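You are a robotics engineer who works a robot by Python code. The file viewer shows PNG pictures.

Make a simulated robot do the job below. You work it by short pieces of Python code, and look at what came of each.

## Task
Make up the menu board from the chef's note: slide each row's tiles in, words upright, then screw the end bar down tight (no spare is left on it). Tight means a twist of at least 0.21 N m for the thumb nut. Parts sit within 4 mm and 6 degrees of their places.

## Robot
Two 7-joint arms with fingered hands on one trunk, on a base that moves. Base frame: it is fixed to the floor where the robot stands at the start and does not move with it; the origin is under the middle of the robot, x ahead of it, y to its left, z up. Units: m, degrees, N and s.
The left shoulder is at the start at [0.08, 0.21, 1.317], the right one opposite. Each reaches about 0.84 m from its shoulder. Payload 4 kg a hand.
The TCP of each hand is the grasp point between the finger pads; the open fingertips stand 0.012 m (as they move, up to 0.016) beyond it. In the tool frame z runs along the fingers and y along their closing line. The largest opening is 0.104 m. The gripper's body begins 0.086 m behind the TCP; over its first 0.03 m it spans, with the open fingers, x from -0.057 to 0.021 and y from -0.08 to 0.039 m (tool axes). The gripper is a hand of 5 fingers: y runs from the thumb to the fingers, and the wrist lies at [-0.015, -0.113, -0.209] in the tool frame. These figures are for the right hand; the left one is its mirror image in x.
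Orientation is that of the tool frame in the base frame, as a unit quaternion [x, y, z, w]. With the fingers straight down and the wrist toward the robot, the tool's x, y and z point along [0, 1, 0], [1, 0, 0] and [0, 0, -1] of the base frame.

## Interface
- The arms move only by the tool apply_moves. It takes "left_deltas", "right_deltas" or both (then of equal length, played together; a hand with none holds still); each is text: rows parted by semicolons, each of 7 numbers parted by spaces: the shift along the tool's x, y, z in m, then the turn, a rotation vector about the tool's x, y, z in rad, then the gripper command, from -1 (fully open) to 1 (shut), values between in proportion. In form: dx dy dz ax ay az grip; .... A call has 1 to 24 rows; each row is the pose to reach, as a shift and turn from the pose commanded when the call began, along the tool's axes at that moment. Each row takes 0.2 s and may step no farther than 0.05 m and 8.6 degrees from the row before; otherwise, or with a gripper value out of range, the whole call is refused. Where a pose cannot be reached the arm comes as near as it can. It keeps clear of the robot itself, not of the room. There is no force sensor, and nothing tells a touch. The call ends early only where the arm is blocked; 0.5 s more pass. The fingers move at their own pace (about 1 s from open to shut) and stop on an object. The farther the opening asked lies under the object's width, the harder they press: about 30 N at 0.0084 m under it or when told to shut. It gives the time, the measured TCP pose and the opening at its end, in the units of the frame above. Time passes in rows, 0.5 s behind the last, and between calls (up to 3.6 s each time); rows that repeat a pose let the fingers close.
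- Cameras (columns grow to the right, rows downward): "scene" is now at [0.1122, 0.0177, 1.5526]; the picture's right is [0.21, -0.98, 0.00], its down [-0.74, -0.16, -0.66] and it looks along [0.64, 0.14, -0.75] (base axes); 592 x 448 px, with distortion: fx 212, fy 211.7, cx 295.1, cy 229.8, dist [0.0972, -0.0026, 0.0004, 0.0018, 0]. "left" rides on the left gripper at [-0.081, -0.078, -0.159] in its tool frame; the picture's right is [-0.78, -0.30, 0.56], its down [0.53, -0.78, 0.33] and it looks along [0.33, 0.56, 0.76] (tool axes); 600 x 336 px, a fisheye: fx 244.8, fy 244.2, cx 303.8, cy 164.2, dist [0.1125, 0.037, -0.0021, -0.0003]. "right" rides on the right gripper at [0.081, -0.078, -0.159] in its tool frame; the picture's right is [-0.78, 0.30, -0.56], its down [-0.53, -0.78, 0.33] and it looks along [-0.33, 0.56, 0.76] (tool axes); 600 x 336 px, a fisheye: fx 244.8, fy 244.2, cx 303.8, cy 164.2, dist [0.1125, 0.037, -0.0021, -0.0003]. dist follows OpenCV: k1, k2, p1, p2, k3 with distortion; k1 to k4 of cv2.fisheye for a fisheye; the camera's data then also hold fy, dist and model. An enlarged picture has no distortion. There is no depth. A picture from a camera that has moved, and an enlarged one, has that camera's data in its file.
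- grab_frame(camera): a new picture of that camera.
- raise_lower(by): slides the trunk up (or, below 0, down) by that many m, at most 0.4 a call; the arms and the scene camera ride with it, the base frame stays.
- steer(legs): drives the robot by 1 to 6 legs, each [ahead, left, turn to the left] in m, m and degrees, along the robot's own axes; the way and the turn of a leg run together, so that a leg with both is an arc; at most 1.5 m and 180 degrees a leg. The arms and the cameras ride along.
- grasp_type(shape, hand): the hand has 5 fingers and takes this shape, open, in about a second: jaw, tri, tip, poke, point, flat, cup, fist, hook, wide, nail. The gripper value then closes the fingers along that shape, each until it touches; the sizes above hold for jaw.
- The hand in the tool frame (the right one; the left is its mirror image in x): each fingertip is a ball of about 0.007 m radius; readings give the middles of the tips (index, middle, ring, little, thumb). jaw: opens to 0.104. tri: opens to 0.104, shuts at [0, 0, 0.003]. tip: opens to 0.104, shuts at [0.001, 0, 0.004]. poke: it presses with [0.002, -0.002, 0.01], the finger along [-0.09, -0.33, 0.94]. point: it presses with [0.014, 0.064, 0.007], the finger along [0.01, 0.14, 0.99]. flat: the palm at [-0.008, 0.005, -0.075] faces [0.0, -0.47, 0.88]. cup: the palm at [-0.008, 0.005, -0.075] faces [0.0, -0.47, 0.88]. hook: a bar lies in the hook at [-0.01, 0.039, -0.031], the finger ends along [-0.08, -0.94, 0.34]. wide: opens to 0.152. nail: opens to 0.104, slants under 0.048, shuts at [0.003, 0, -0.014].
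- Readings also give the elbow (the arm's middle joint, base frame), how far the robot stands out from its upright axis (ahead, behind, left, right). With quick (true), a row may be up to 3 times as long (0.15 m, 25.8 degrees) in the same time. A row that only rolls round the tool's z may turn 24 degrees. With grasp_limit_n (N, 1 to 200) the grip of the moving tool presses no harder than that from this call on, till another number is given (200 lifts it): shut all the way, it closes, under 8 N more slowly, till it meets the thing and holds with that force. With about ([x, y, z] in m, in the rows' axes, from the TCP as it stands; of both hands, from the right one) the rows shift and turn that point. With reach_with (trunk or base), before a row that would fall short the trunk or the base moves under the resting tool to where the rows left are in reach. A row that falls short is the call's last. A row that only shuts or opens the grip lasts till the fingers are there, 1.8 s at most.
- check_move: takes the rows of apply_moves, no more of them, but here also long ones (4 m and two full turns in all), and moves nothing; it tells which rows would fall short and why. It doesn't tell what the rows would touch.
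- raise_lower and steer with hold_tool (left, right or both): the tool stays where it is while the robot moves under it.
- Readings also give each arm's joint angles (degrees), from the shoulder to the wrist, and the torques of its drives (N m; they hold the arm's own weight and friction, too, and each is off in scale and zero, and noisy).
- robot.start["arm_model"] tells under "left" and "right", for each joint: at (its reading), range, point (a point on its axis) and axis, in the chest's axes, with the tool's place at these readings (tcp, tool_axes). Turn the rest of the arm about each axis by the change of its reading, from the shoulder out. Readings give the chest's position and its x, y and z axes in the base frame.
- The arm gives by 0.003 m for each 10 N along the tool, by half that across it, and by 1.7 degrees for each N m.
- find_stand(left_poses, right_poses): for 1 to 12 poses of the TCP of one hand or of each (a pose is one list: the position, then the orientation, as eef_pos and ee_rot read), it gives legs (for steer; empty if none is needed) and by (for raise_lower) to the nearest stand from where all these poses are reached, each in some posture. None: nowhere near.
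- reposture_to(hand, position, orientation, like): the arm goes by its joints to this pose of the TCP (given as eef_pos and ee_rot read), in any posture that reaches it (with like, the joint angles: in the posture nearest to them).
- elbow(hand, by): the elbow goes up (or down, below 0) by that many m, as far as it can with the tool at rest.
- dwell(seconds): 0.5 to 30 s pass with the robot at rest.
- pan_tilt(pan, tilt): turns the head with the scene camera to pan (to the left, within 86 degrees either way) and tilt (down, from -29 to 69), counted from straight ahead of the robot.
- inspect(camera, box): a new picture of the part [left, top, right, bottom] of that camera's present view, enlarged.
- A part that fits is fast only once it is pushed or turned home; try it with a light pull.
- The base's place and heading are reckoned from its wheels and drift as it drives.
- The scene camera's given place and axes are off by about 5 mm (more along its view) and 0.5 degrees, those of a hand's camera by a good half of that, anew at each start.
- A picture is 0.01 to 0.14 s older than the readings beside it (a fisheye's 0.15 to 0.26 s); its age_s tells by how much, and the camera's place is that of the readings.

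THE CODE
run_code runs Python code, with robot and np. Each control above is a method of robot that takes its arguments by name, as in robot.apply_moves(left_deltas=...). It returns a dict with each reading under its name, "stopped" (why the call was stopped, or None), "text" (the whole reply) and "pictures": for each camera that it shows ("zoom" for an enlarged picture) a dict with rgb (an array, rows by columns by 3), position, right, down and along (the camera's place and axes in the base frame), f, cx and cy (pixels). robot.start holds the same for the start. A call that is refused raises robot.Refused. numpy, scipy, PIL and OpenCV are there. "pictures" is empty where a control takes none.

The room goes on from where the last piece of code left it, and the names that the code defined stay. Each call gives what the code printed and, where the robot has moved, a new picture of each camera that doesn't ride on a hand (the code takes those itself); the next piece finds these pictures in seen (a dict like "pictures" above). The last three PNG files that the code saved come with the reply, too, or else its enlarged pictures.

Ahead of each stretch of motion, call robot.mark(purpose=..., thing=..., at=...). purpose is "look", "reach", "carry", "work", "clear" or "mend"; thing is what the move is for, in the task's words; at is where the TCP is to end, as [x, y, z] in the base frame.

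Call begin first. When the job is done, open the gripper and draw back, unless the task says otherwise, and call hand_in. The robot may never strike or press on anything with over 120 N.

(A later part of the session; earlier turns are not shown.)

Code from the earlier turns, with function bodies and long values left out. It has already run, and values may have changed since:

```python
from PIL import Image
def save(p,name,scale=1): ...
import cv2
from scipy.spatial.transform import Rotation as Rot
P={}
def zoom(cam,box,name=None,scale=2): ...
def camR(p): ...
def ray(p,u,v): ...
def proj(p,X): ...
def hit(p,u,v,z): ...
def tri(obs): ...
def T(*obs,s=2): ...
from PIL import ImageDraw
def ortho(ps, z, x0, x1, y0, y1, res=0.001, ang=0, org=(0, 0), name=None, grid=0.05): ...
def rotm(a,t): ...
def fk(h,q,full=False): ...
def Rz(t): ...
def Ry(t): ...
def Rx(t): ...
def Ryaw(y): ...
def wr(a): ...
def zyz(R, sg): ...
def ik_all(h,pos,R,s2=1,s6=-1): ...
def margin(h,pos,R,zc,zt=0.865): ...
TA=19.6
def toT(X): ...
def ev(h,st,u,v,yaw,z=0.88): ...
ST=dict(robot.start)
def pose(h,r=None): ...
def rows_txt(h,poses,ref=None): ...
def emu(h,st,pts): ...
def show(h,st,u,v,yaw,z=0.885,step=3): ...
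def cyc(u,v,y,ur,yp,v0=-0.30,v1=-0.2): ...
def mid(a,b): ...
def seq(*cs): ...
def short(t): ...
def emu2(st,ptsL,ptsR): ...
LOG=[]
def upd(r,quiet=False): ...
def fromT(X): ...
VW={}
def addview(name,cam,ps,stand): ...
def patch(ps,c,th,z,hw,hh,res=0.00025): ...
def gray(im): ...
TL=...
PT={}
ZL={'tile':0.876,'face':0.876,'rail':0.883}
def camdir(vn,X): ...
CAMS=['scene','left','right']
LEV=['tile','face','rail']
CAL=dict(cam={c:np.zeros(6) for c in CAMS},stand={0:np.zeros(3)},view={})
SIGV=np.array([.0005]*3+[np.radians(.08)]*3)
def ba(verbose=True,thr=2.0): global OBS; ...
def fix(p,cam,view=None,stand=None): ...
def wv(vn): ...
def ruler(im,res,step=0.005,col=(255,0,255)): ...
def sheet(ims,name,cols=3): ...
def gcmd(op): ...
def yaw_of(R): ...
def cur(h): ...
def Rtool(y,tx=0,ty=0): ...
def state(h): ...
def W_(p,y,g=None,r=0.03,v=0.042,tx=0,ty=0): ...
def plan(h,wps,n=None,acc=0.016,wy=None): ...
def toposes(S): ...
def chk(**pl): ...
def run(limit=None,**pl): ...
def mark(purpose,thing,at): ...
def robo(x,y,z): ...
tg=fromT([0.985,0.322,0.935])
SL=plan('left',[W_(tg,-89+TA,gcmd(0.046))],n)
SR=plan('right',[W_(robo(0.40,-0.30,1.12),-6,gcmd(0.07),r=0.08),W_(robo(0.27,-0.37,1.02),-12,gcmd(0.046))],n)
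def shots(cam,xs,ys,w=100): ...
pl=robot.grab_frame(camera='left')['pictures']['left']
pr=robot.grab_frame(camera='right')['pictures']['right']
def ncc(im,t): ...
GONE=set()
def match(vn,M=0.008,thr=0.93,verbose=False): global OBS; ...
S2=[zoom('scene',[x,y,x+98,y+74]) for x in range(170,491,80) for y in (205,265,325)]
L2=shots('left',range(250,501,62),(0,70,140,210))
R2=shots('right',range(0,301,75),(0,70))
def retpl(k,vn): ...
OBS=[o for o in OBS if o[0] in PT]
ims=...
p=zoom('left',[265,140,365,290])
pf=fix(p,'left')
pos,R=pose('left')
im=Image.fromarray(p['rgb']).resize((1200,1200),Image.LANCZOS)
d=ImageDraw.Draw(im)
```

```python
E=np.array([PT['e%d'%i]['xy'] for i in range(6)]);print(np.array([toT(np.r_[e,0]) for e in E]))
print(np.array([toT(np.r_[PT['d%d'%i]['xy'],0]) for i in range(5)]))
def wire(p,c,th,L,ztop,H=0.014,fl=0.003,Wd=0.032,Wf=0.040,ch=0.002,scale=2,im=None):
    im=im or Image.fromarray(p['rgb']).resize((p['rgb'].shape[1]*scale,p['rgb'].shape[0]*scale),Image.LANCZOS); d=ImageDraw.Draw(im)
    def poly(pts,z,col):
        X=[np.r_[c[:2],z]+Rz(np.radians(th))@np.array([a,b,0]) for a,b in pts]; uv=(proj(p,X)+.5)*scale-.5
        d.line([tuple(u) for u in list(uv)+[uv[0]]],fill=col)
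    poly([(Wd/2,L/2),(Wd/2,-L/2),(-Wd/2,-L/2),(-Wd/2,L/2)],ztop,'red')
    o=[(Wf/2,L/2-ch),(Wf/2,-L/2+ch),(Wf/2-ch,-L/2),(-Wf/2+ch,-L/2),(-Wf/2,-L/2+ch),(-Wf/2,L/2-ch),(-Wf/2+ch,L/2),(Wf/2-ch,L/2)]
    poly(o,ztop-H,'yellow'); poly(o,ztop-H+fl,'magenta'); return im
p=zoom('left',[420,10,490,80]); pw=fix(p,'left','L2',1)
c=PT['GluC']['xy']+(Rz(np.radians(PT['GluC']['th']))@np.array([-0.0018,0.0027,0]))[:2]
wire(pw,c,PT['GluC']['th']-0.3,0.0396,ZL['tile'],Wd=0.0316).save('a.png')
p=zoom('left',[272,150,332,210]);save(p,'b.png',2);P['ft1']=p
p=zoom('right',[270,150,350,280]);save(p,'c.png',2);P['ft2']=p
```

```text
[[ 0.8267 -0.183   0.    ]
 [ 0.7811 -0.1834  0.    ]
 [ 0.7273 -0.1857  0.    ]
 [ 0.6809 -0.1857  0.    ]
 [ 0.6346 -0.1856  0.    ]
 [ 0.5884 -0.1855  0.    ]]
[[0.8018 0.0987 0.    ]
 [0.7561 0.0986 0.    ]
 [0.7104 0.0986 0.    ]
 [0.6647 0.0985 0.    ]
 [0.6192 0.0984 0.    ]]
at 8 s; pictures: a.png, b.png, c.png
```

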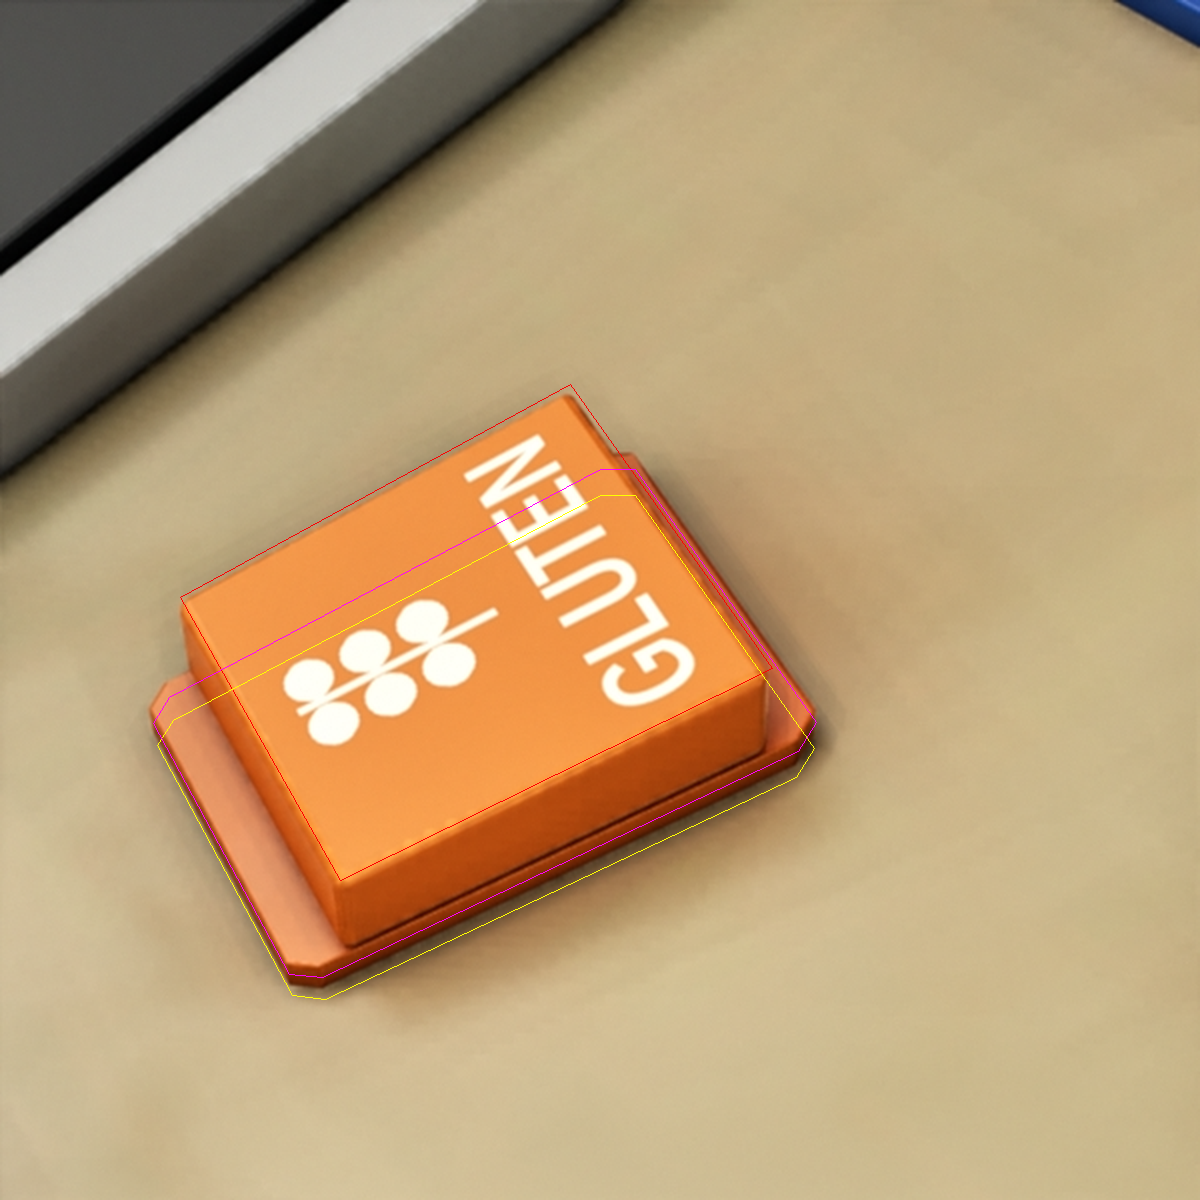

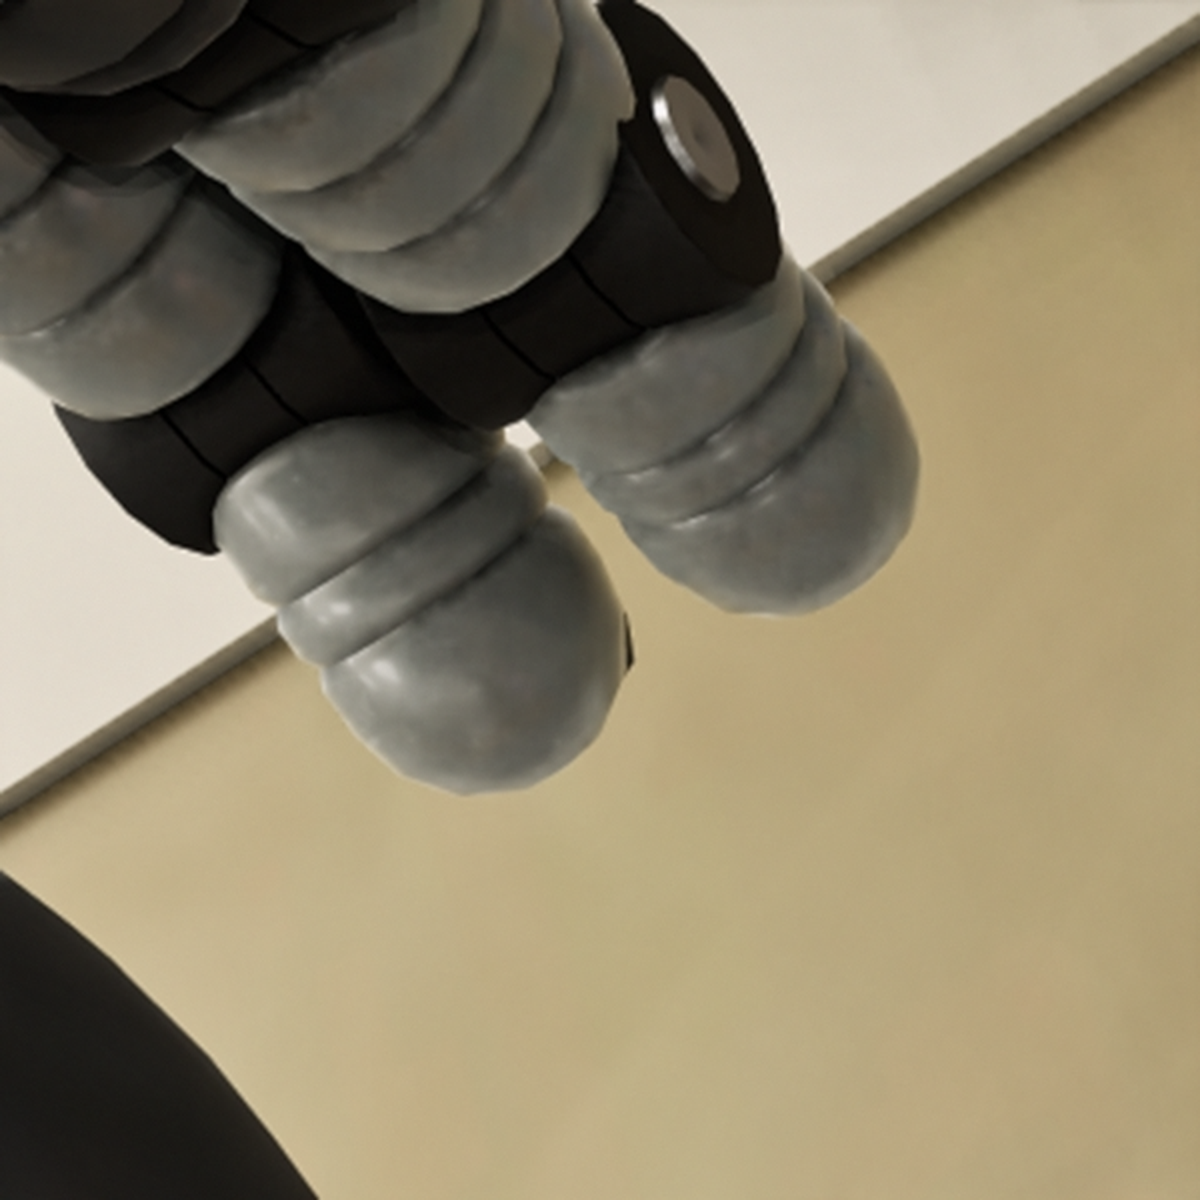

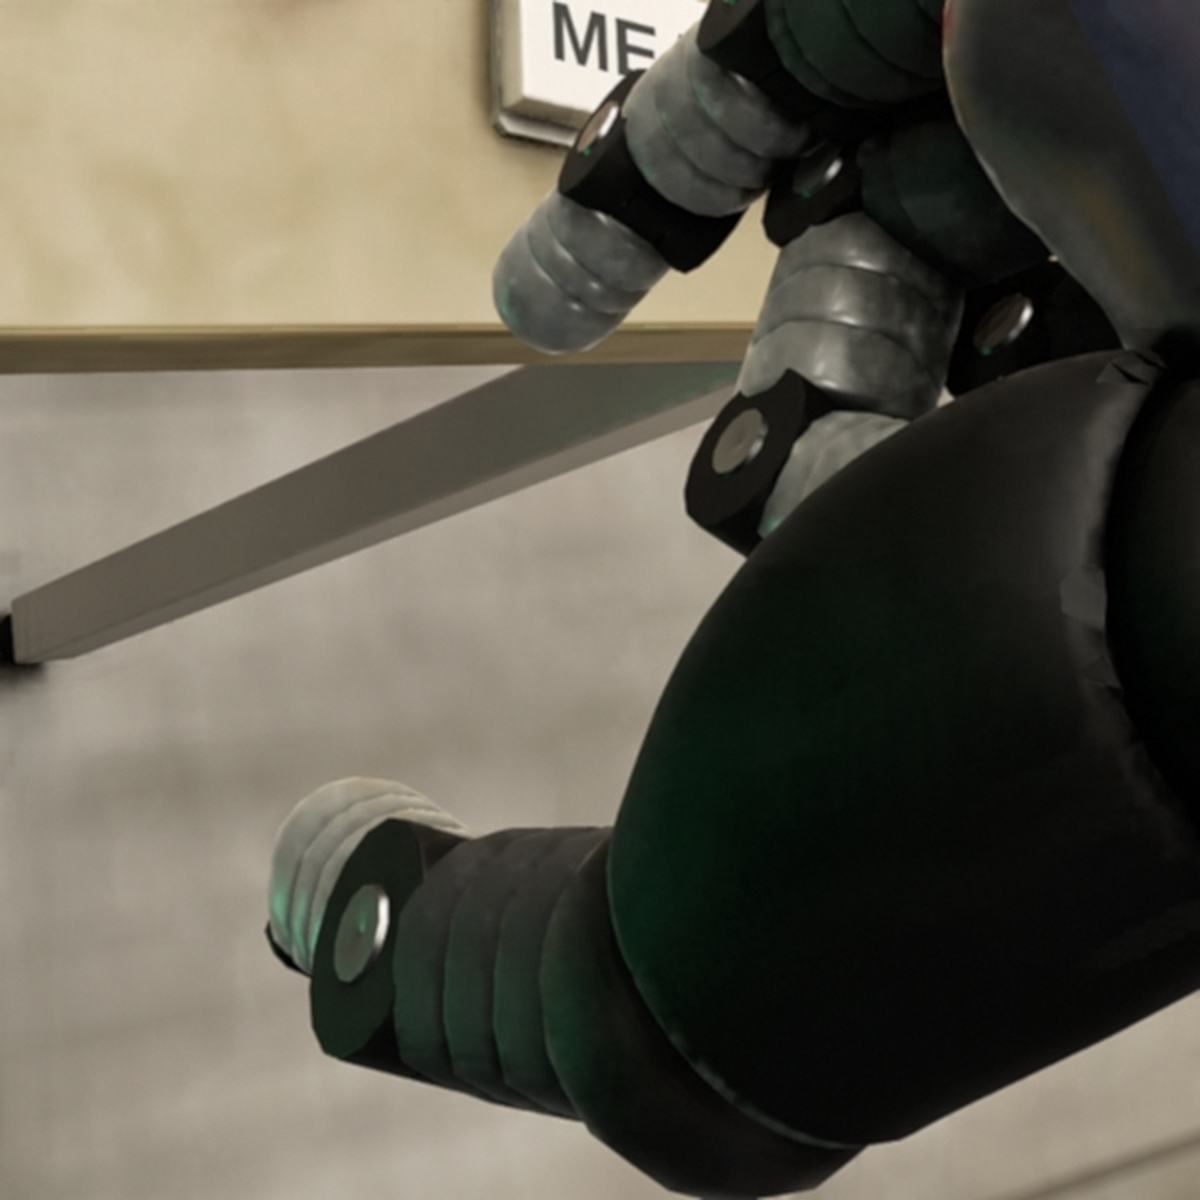

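```python
FT=[]
def addft(h,p,U,V,Xt,sig=0.0005,s=2):
    pos,R=pose(h); Rc=Rot.from_matrix(camR(p).T).as_matrix()
    o,d=ray(p,U/s-.5,V/s-.5); FT.append((h,Rc.T@(pos+R@np.array(Xt)-p['position']),Rc.T@d,sig))
addft('left',P['ft1'],476,643,[0.0088,0.0302,0.004],0.0006);addft('left',P['ft1'],770,465,[-0.0085,0.0301,0.0043],0.0006)
addft('right',P['ft2'],558,288,[0.0005,0.0298,0.0042],0.0005)
def ftres(x):
    o=[]
    for c,X,d,sig in FT:
        e=x[6*CAMS.index(c):6*CAMS.index(c)+6]; v=Rot.from_rotvec(e[3:]).as_matrix().T@(X-e[:3]); o+=list((v-d*(v@d))/sig)
    return np.array(o)
print(ftres(np.concatenate([CAL['cam'][c] for c in CAMS])))
def ba(verbose=True,thr=1.0,zprior=None):
    global OBS
    for it in range(3):
        vs=[v for v in VW if any(o[1]==v for o in OBS)]; ks=sorted({o[0] for o in OBS}); sts=sorted({VW[v]['stand'] for v in vs}|{0})
        pi=np.array([ks.index(o[0]) for o in OBS]); vi=np.array([vs.index(o[1]) for o in OBS]); D=np.array([o[2] for o in OBS])
        li=np.array([LEV.index(PT[k]['lev']) for k in ks]); ci=np.array([CAMS.index(VW[v]['cam']) for v in vs]); si=np.array([sts.index(VW[v]['stand']) for v in vs])
        Rv=np.array([VW[v]['R'] for v in vs]); Pv=np.array([VW[v]['pos'] for v in vs])
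        e1=np.cross(D,[0,1,0.]);e1/=np.linalg.norm(e1,axis=1)[:,None];e2=np.cross(D,e1)
        n0=18;n1=n0+3*len(sts);n2=n1+6*len(vs);n3=n2+3
        x0=np.concatenate([np.concatenate([CAL['cam'][c] for c in CAMS]),np.concatenate([CAL['stand'].get(s,np.zeros(3)) for s in sts]),np.concatenate([CAL['view'].get(v,np.zeros(6)) for v in vs]),[ZL[l] for l in LEV],np.concatenate([PT[k].get('xy',PT[k]['c']) for k in ks])])
        sc=np.array([[.004,.004,.006]+[np.radians(.45)]*3]+[[.003]*3+[np.radians(.3)]*3]*2).ravel()
        ss=np.array([[1e-5]*3]+[[.01,.01,.01]]*(len(sts)-1)).ravel()
        sv=np.array([SIGV*(0.5 if VW[v]['cam']=='scene' else 1) for v in vs])
        def f(x):
            e=x[:n0].reshape(3,6)[ci]+x[n1:n2].reshape(-1,6); s=x[n0:n1].reshape(-1,3)[si]
            Rs=Rot.from_rotvec(np.c_[np.zeros((len(s),2)),s[:,2]]).as_matrix()
            R=Rs@Rv@Rot.from_rotvec(e[:,3:]).as_matrix(); p=np.einsum('nij,nj->ni',Rs,Pv+np.einsum('nij,nj->ni',Rv,e[:,:3]))+np.c_[s[:,:2],np.zeros(len(s))]
            X=np.c_[x[n3:].reshape(-1,2),x[n2:n3][li]]
            d=np.einsum('nji,nj->ni',R[vi],X[pi]-p[vi])
            r=np.c_[(d*e1).sum(1),(d*e2).sum(1)]/0.0001
            return np.concatenate([r.ravel(),x[:n0]/sc,x[n0:n1]/ss,(x[n1:n2].reshape(-1,6)/sv).ravel(),ftres(x),[(x[n2]-zprior[0])/zprior[1]] if zprior else []])
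        x=x0.copy()
        for k in range(8):
            r=f(x); J=np.empty((len(r),len(x)))
            for j in range(len(x)):
                xx=x.copy();xx[j]+=1e-6;J[:,j]=(f(xx)-r)/1e-6
            w=np.ones(len(r)); m=2*len(OBS); rn=np.linalg.norm(r[:m].reshape(-1,2),axis=1)
            if k>0 or it>0: w[:m]=np.repeat(1/(1+(rn/2.5)**2),2)
            H=J.T@(J*w[:,None])+np.eye(len(x))*1e-3; dx=-np.linalg.solve(H,J.T@(w*r)); x+=dx
            if np.abs(dx).max()<1e-5 and k>0: break
        r=f(x); rn=np.linalg.norm(r[:m].reshape(-1,2),axis=1)*0.1; sd=np.sqrt(np.diag(np.linalg.inv(H)))
        for i,c in enumerate(CAMS): CAL['cam'][c]=x[6*i:6*i+6]
        for i,s in enumerate(sts): CAL['stand'][s]=x[n0+3*i:n0+3*i+3]
        for i,v in enumerate(vs): CAL['view'][v]=x[n1+6*i:n1+6*i+6]
        for i,l in enumerate(LEV): ZL[l]=float(x[n2+i])
        for i,k in enumerate(ks): PT[k]['xy']=x[n3+2*i:n3+2*i+2]
        bad=rn>thr
        if not bad.any(): break
        if verbose: print('drop',[(OBS[i][0],OBS[i][1],round(float(rn[i]),1)) for i in np.where(bad)[0]])
        OBS=[o for o,b in zip(OBS,bad) if not b]
    if verbose:
        print('rms mm',np.sqrt((rn**2).mean()).round(3),len(OBS),'ft',ftres(x).round(1))
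        for i,c in enumerate(CAMS): print(c,(CAL['cam'][c][:3]*1e3).round(1),np.degrees(CAL['cam'][c][3:]).round(2),'sd',(sd[6*i:6*i+3]*1e3).round(1),np.degrees(sd[6*i+3:6*i+6]).round(2))
        print('stand',{s:(v*1e3).round(1) for s,v in CAL['stand'].items()}); print({l:round(float(z),4) for l,z in ZL.items()},sd[n2:n3])
        for v in vs[-4:]: print(v,(CAL['view'][v][:3]*1e3).round(1),np.degrees(CAL['view'][v][3:]).round(2))
ba()
p=zoom('scene',[190,200,250,260]);P['fs']=p;pf=fix(p,'scene','S2');pos,R=pose('left')
im=Image.fromarray(p['rgb']).resize((1184,900),Image.LANCZOS);d=ImageDraw.Draw(im)
for t in ST['left_fingertips']:
    X=pos+R@np.array(t); uv=(proj(pf,X)[0]+.5)*2; rr=2*0.007*p['f']/((X-pf['position'])@pf['along']); d.ellipse([uv[0]-rr,uv[1]-rr,uv[0]+rr,uv[1]+rr],outline='red')
im.save('a.png')
c=fromT([1.025,0.325,0])[:2]
sheet([ruler(patch(wv(vn),c,-89+TA,ZL['tile'],0.1,0.03,0.00015),0.00015) for vn in ('L2','L1','S0')],'b',1)
print((PT['e2']['xy']-PT['e5']['xy']),np.linalg.norm(PT['e2']['xy']-PT['e5']['xy'])/3)
```

```text
[ 2.3712  0.2944  0.0616  2.3813 -0.5022 -0.0545 -4.1954  2.8151 -0.1832]
rms mm 0.06 227 ft [-0.   0.1 -0.   0.2 -0.9  0.  -0.5  0.6 -0. ]
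scene [-5.9 -2.7  6.9] [-0.03  0.01 -0.06] sd [0.7 0.5 0.9] [0.03 0.05 0.06]
left [-0.9  1.5  5.8] [-0.14 -0.25 -0.04] sd [0.4 0.4 0.8] [0.06 0.05 0.07]
right [-0.5 -2.6  2.8] [-0.03 -0.05  0.3 ] sd [0.5 0.4 0.9] [0.06 0.05 0.07]
stand {0: array([-0., -0., -0.]), 1: array([2.5, 2.3, 0.3])}
{'tile': 0.8619, 'face': 0.8639, 'rail': 0.8708} [0.0009 0.0009 0.0009]
L1 [ 0.3 -0.   0.3] [-0.03  0.08 -0.04]
S2 [ 0.   0.1 -0.2] [-0.   -0.01 -0.  ]
L2 [-0.1 -0.4  0.2] [ 0.03 -0.02  0.05]
R2 [-1.  -0.   0.7] [-0.04 -0.02  0.04]
[0.1308 0.0461] 0.04623279753083801
at 8 s; pictures: a.png, b.png
```

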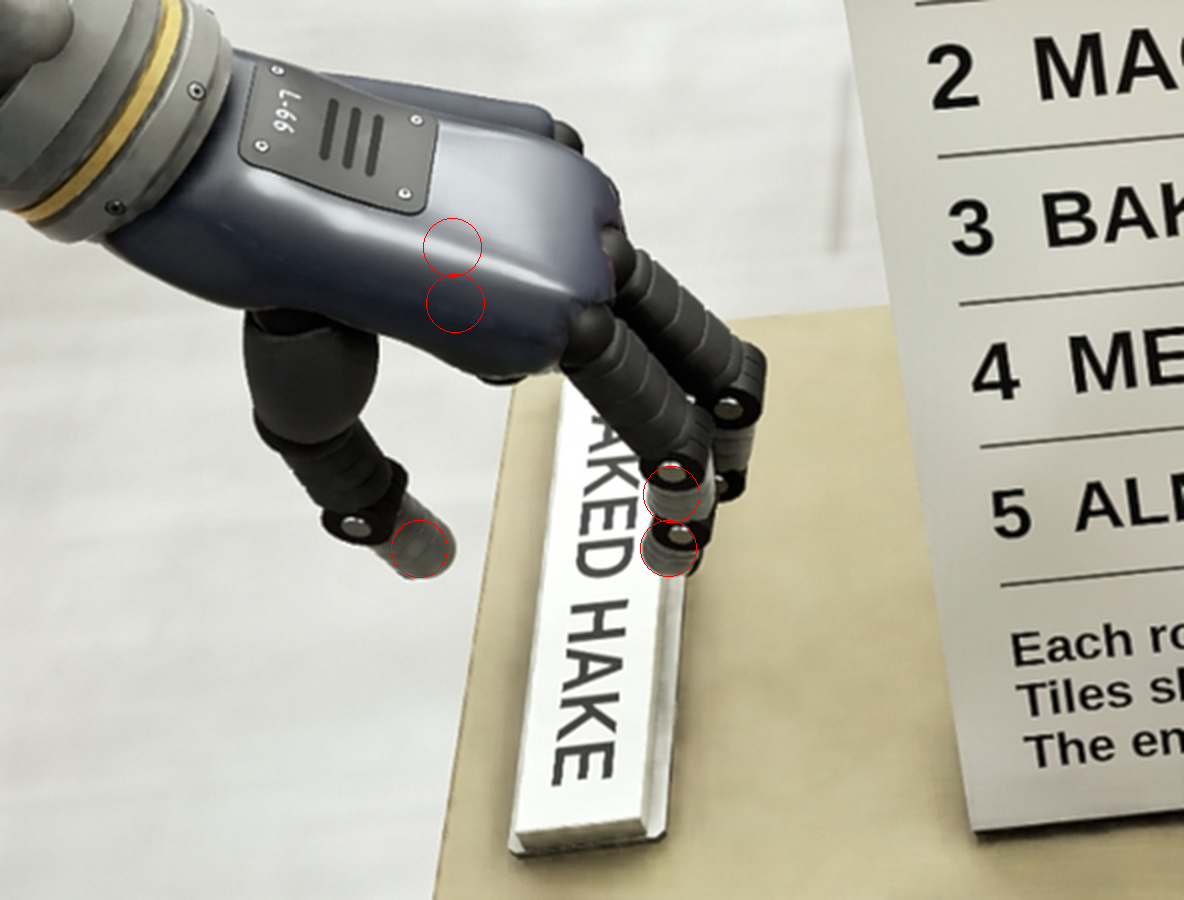

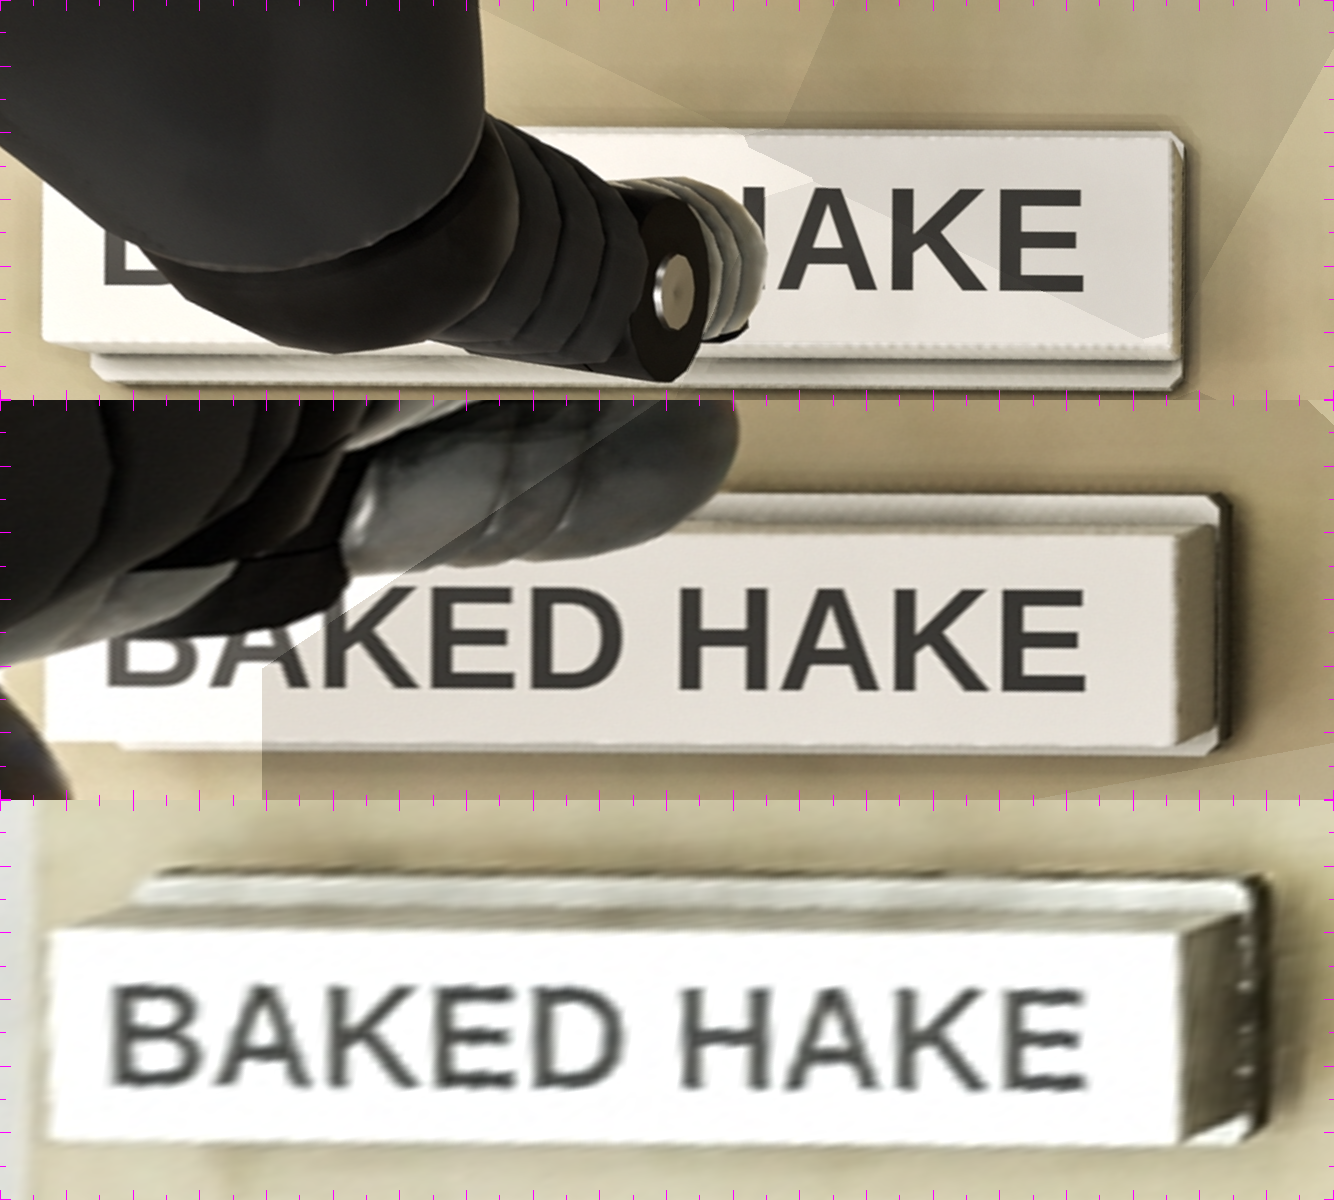

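```python
STAND=1
def w2r(X,stand=None):
    s=CAL['stand'][STAND if stand is None else stand]; X=np.array(X,float); return Rz(-s[2])@(X-np.r_[s[:2],0])
def a2r(a): return a-np.degrees(CAL['stand'][STAND][2])
ZT=0.850; ZG=ZT+0.0148
hc=fromT([1.034,0.3305,ZG]); hth=-89.35+TA
tg=w2r(hc+Rz(np.radians(hth))@np.array([0,-0.044,0])); ty=a2r(hth); print(tg,ty,toT(tg))
mark('reach','BAKED HAKE tile',tg)
upd(robot.raise_lower(by=-0.04)); print(ST['left_eef_pos'],ST['chest position'])
S=plan('left',[W_(tg+[0,0,0.022],ty,r=0.008,v=0.02),W_(tg,ty,v=0.012)]);print(S,chk(left=S))
```

```text
[0.8197 0.6405 0.8648] -69.76629924545125 [0.987  0.3284 0.8648]
[0.8202, 0.634, 0.8953] [0.2677, 0.221, 1.2795]
[[  0.8199   0.6377   0.89   -69.5506  -0.0665   0.0885   0.1154]
 [  0.8197   0.6404   0.8804 -69.7623  -0.0012   0.0017   0.1154]
 [  0.8197   0.6405   0.8711 -69.7663   0.       0.       0.1154]
 [  0.8197   0.6405   0.8648 -69.7663   0.       0.       0.1154]] every row is in reach
at 9 s; pictures: scene
```

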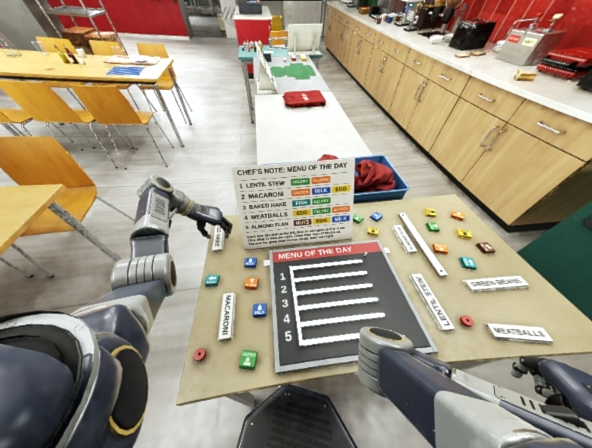

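```python
run(left=S)
print(ST['left_fingertips'])
p=zoom('left',[262,140,382,290]);save(p,'a.png',2)
p=zoom('scene',[190,205,250,265]);save(p,'b.png',2)
```

```text
left t=10.5 rows 4 err mm [ 0.5 -0.7 -0.3] deg [-0.09  0.36 -0.05] open 0.0447 q [37.8, 60.9, -12.7, 18.4, 46.8, -88.9, -107.4] chest z 1.2795
[[-0.0082, 0.0303, 0.0047], [0.0088, 0.0304, 0.0038], [0.0251, -0.0072, -0.0556], [0.0377, -0.0072, -0.0621], [-0.0001, -0.0304, 0.0033]]
at 10 s; pictures: scene, a.png, b.png
```

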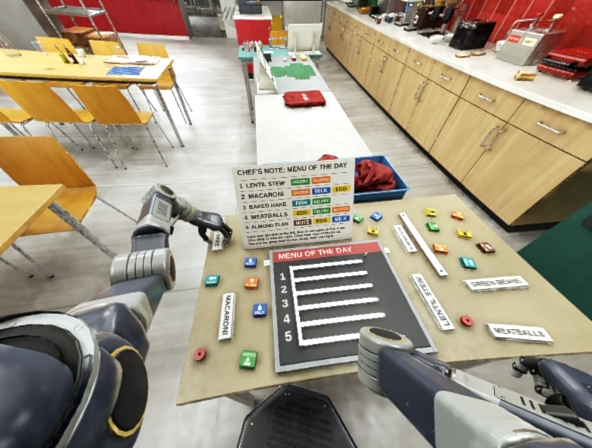

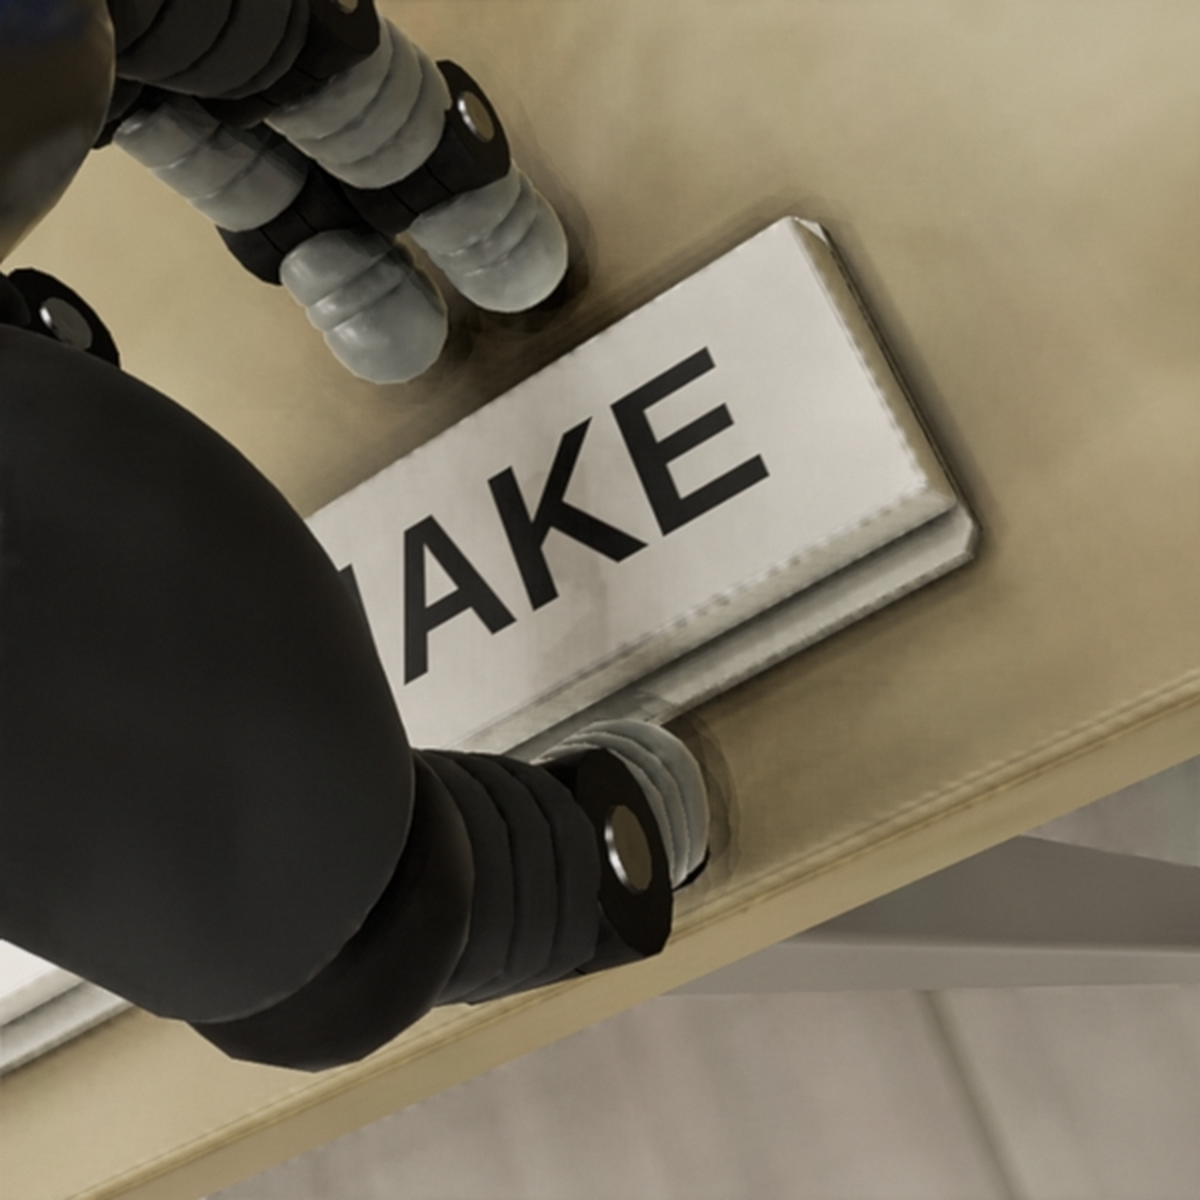

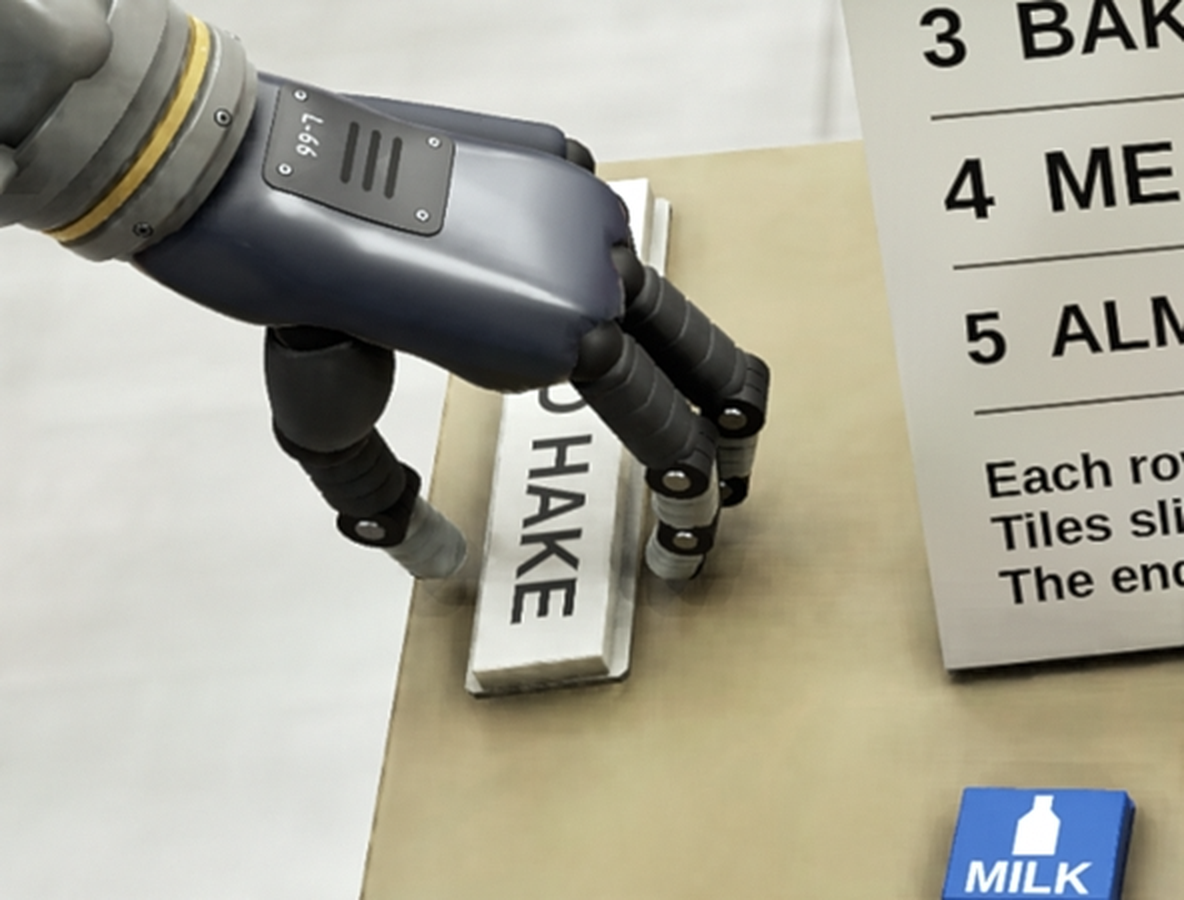

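```python
L3=shots('left',range(250,501,62),(0,70,140,210));addview('L3','left',L3,1);match('L3')
S3=[zoom('scene',[x,y,x+98,y+74]) for x in range(170,491,80) for y in (205,265,325)];addview('S3','scene',S3,1);match('S3')
ba()
from scipy.ndimage import map_coordinates
from scipy.optimize import minimize
def rectfit(ims,res,L,Wd,x0=(0,0,0),span=(0.008,0.008,8)):
    Gs=[]
    for im in ims:
        f=cv2.GaussianBlur(np.sqrt(im.astype(np.float32)),(0,0),0.0003/res)
        gy=np.linalg.norm(cv2.Sobel(f,cv2.CV_32F,0,1),axis=2);gx=np.linalg.norm(cv2.Sobel(f,cv2.CV_32F,1,0),axis=2); s=np.percentile(np.hypot(gx,gy),90)
        Gs.append((np.tanh(gy/s),np.tanh(gx/s)))
    gy=sum(g[0] for g in Gs);gx=sum(g[1] for g in Gs);h,w=gx.shape
    t=np.linspace(-.45,.45,60)
    E=[(np.r_[np.full(60,Wd/2),np.full(60,-Wd/2)],np.r_[t*L,t*L],gy),(np.r_[t*Wd,t*Wd],np.r_[np.full(60,L/2),np.full(60,-L/2)],gx)]
    def sc(x):
        c,s=np.cos(np.radians(x[2])),np.sin(np.radians(x[2])); o=0
        for a,b,g in E:
            A=x[0]*1e-3+c*a-s*b;B=x[1]*1e-3+s*a+c*b; o+=map_coordinates(g,[h/2-.5-A/res,w/2-.5-B/res],order=1).mean()
        return -o
    best=min(((sc((a,b,c)),(a,b,c)) for a in np.arange(-span[0],span[0],0.0007)*1e3 for b in np.arange(-span[1],span[1],0.0007)*1e3 for c in np.linspace(-span[2],span[2],9)))[1]
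    r=minimize(sc,best,method='Nelder-Mead',options=dict(initial_simplex=np.array(best)+np.vstack([np.zeros(3),np.eye(3)*.4]),xatol=.01))
    return r.x
TW=0.0317; TILE={}
LEN={k:(0.0397 if v[3]<0.05 else 0.1294 if v[3]<0.15 else 0.1694) for k,v in TL.items()}
def box(im,res,L,Wd,col=(255,0,0)):
    im=Image.fromarray(im);d=ImageDraw.Draw(im);w,h=im.size;d.rectangle([w/2-.5-L/2/res,h/2-.5-Wd/2/res,w/2-.5+L/2/res,h/2-.5+Wd/2/res],outline=col);return np.array(im)
outs=[];outl=[]
for k in TL:
    if k=='Hake': c=hc[:2];th=hth;vs=['L1','S0','L2']
    elif LEN[k]<0.05: c=PT[k]['xy'];th=PT[k]['th'];vs=[o[1] for o in OBS if o[0]==k]
    else: c=(PT[k+'1']['xy']+PT[k+'-1']['xy'])/2;th=PT[k+'1']['th'];vs=sorted({o[1] for o in OBS if o[0]==k+'1'}&{o[1] for o in OBS if o[0]==k+'-1'})
    for it in range(2):
        ims=[patch(wv(v),c,th,ZL['tile'],LEN[k]/2+0.014,0.03,0.0002) for v in vs]
        x=rectfit(ims,0.0002,LEN[k],TW,span=(0.009,0.009,8 if LEN[k]<.05 else 3) if it==0 else (0.001,0.001,.5))
        c=c+(Rz(np.radians(th))@np.r_[x[:2]*1e-3,0])[:2];th+=x[2]
    TILE[k]=dict(c=c,th=th,L=LEN[k],vs=vs); print(k,toT(np.r_[c,0])[:2],round(th-TA,1),vs)
    im=box(patch(wv('S3' if 'S3' in vs else vs[0]),c,th,ZL['tile'],LEN[k]/2+0.01,0.025,0.0002),0.0002,LEN[k],TW)
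    (outs if LEN[k]<.05 else outl).append(im)
sheet(outs,'a',5);sheet(outl,'b',1)
```

```text
L3 9 matches
S3 38 matches
rms mm 0.059 274 ft [-0.2  0.3 -0.   0.2 -0.7  0.  -0.7  0.7 -0. ]
scene [-5.8 -2.6  6.9] [-0.03  0.02 -0.04] sd [0.6 0.5 0.9] [0.03 0.05 0.05]
left [-1.   1.6  6.7] [-0.11 -0.22 -0.04] sd [0.4 0.4 0.8] [0.05 0.05 0.06]
right [-0.5 -2.6  3.9] [-0.04 -0.05  0.32] sd [0.5 0.4 0.8] [0.06 0.05 0.07]
stand {0: array([-0., -0., -0.]), 1: array([3. , 2.6, 0.3])}
{'tile': 0.8601, 'face': 0.8621, 'rail': 0.869} [0.0008 0.0008 0.0008]
L2 [-0.2  1.   0.4] [ 0.02 -0.04  0.06]
R2 [-1.   0.3  0.8] [-0.05 -0.02  0.03]
L3 [ 0.1 -1.6 -0.5] [ 0.06  0.07 -0.05]
S3 [ 0.1  0.1 -0.1] [ 0.   -0.01 -0.  ]
MilkB [0.8806 0.2067] -8.7 ['S0', 'R0', 'S1', 'L1', 'S2', 'L2', 'L3', 'S3']
GluC [0.7979 0.202 ] -13.2 ['S0', 'R0', 'S1', 'L1', 'S2', 'L2', 'L3', 'S3']
MilkC [0.7059 0.1773] -3.5 ['S0', 'S1', 'L1', 'S2', 'L2', 'L3', 'S3']
FishB [0.8274 0.3324] -5.6 ['S0', 'S1', 'L1', 'S2', 'L2', 'L3', 'S3']
CelC [0.583  0.2087] 166.3 ['S0', 'L0', 'S1', 'L1', 'S2', 'S3']
Mac [0.7048 0.2733] -90.1 ['L1', 'L2', 'S1', 'S2', 'S3']
Hake [1.0358 0.3313] -89.3 ['L1', 'S0', 'L2']
CelA [ 1.0407 -0.245 ] 126.1 ['S0', 'R0', 'S1', 'R1', 'S2', 'S3']
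MilkA [ 1.0411 -0.3268] 32.1 ['S0', 'R0', 'S1', 'R1', 'S2', 'S3']
EggA [ 0.9635 -0.2826] 155.9 ['S0', 'R0', 'S1', 'R1', 'S2', 'R2', 'S3']
FishA [ 0.7837 -0.5412] -107.5 ['S0', 'R0', 'S1', 'S2', 'R2', 'S3']
Nuts [ 0.8367 -0.6399] -90.3 ['R0', 'S1', 'S2', 'R2', 'S3']
Beans [ 0.7058 -0.568 ] -0.3 ['R1', 'R2', 'S1', 'S2', 'S3']
Meat [ 0.5688 -0.5157] -8.9 ['R0', 'S1', 'S2', 'S3']
Lentil [ 0.6868 -0.3468] 89.7 ['R0', 'R2', 'S0', 'S2', 'S3']
Flan [ 0.9121 -0.3846] 89.5 ['R0', 'R1', 'R2', 'S0', 'S2', 'S3']
EggB [ 1.032  -0.5554] -111.1 ['S0', 'R0', 'S2', 'R2', 'S3']
CelB [ 0.9547 -0.5208] -98.3 ['S0', 'R0', 'S2', 'R2', 'S3']
GluA [ 1.0007 -0.6489] -42.3 ['S0', 'R0', 'S2', 'R2', 'S3']
EggC [ 0.9065 -0.6102] 155.0 ['R0', 'S2', 'R2', 'S3']
GluB [ 0.8508 -0.4875] 161.5 ['S0', 'R0', 'S2', 'R2', 'S3']
at 10 s; pictures: a.png, b.png
```

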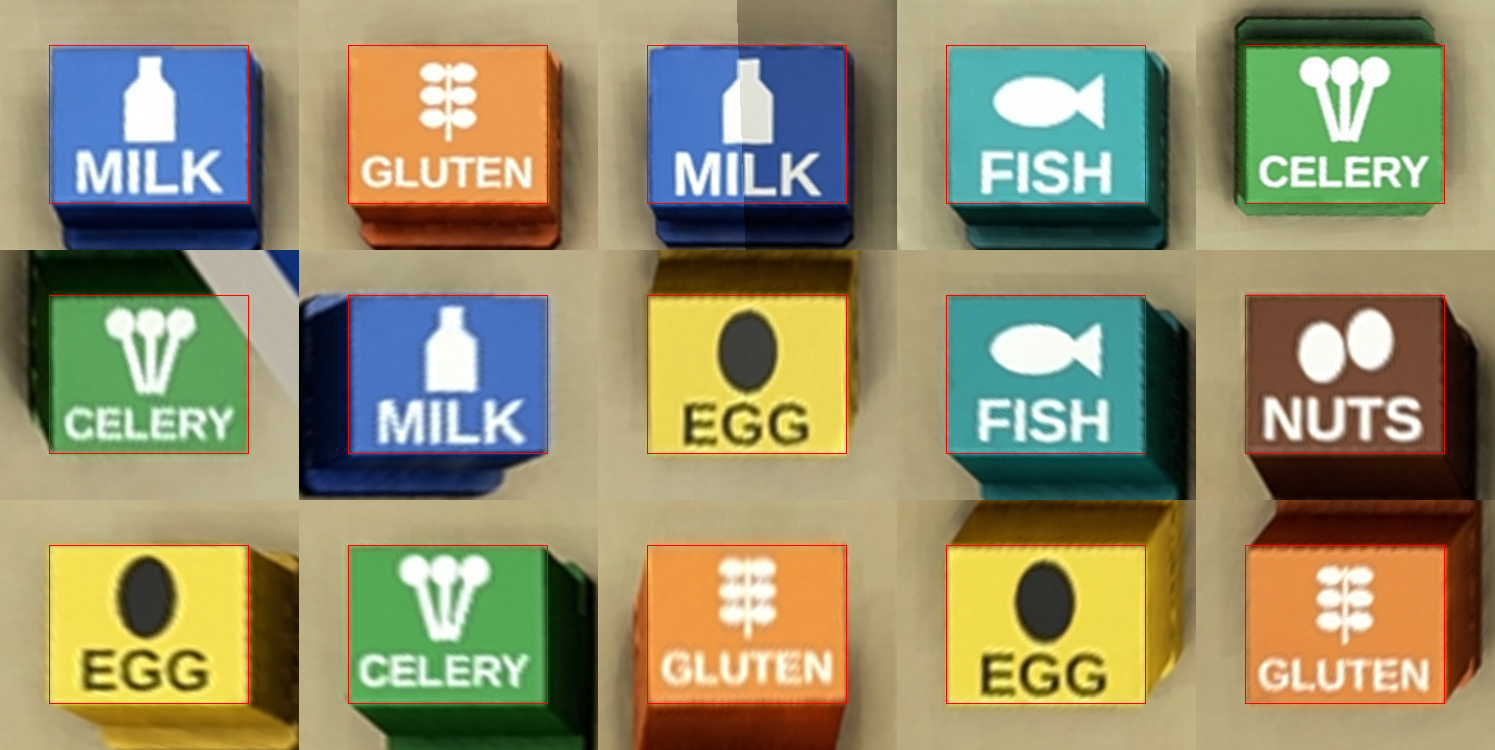

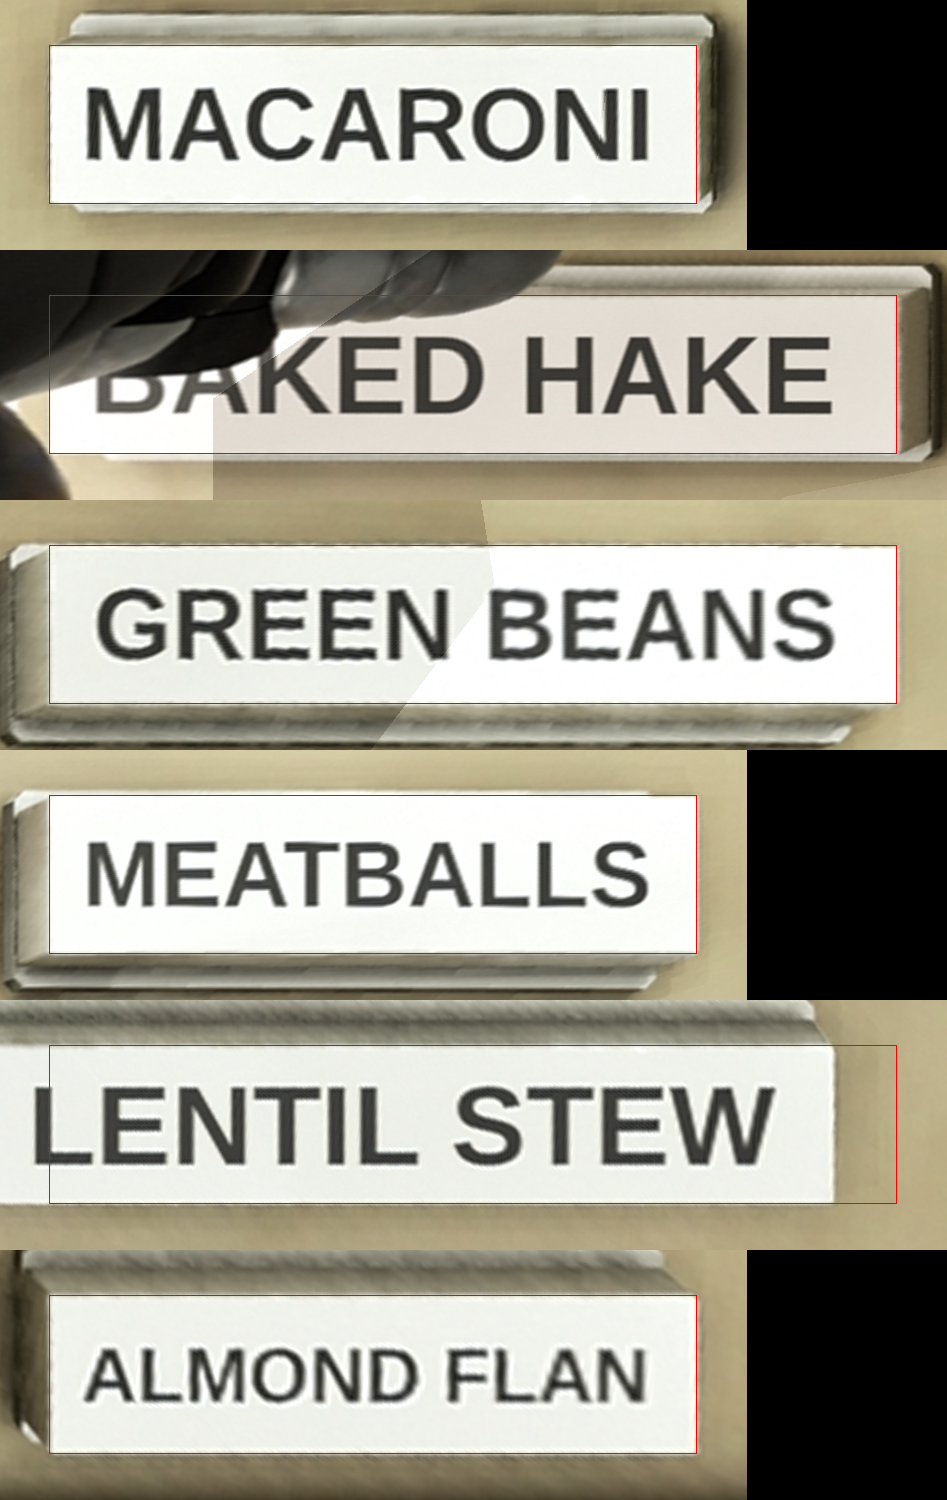

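```python
def tipview(h,box,view,name):
    p=zoom('scene',box);pf=fix(p,'scene',view);pos,R=pose(h)
    im=Image.fromarray(p['rgb']).resize((1184,900),Image.LANCZOS);d=ImageDraw.Draw(im)
    for i,t in enumerate(ST[h+'_fingertips']):
        if t[2]<-0.02: continue
        X=pos+R@np.array(t); uv=(proj(pf,X)[0]+.5)*2-.5; rr=2*(0.008 if i==4 else 0.007)*p['f']/((X-pf['position'])@pf['along']); d.ellipse([uv[0]-rr,uv[1]-rr,uv[0]+rr,uv[1]+rr],outline='red')
    im.save(name+'.png')
tipview('left',[200,222,240,252],'S3','a')
r=robot.grab_frame(camera='left');print(r['text'])
for vn in ('L0','L1','L2','L3'): print(vn,VW[vn]['pos'],VW[vn]['ps'][0]['age_s'])
for l in LOG: 
    R=Rot.from_quat(l['left_ee_rot']).as_matrix(); print(l['time'],l['left_eef_pos'],l['left_ee_rot'],np.array(l['left_eef_pos'])+R@np.array([-0.081,-0.078,-0.159]))
    Rc=np.array(l['chest axes']).T; pp,RR=fk('left',l['left_joint angles']); print('   fk',np.array(l['chest position'])+Rc@pp-l['left_eef_pos'])
```

```text
taken
L0 [0.2889 0.2052 1.2441] 0.191
L1 [0.5543 0.4267 1.2439] 0.19
L2 [0.7179 0.6775 1.095 ] 0.194
L3 [0.7186 0.6862 1.0243] 0.197
0.9 [0.3678, 0.2865, 1.086] [0.707, 0.707, -0.001, 0.0] [0.29   0.2057 1.2452]
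   fk [-0.0048 -0.0001 -0.0002]
1.8 [0.3678, 0.2865, 1.086] [0.707, 0.707, -0.001, 0.0] [0.29   0.2057 1.2452]
   fk [-0.0051 -0.0003 -0.0007]
4.7 [0.6308, 0.5055, 1.0838] [0.707, 0.707, -0.001, 0.0] [0.553  0.4247 1.243 ]
   fk [-0.0014  0.0007  0.0026]
8.2 [0.8195, 0.633, 0.9357] [0.984, 0.18, 0.002, 0.0] [0.7155 0.6772 1.0943]
   fk [-0.0007 -0.0003  0.0025]
9.3 [0.8202, 0.634, 0.8953] [0.984, 0.18, 0.002, 0.001] [0.7162 0.6785 1.0538]
   fk [-0.0021 -0.0011  0.003 ]
10.5 [0.8202, 0.6398, 0.8645] [0.985, 0.175, -0.001, -0.003] [0.7178 0.6842 1.0241]
   fk [-0.0022 -0.0004  0.0036]
at 10 s; pictures: a.png
```

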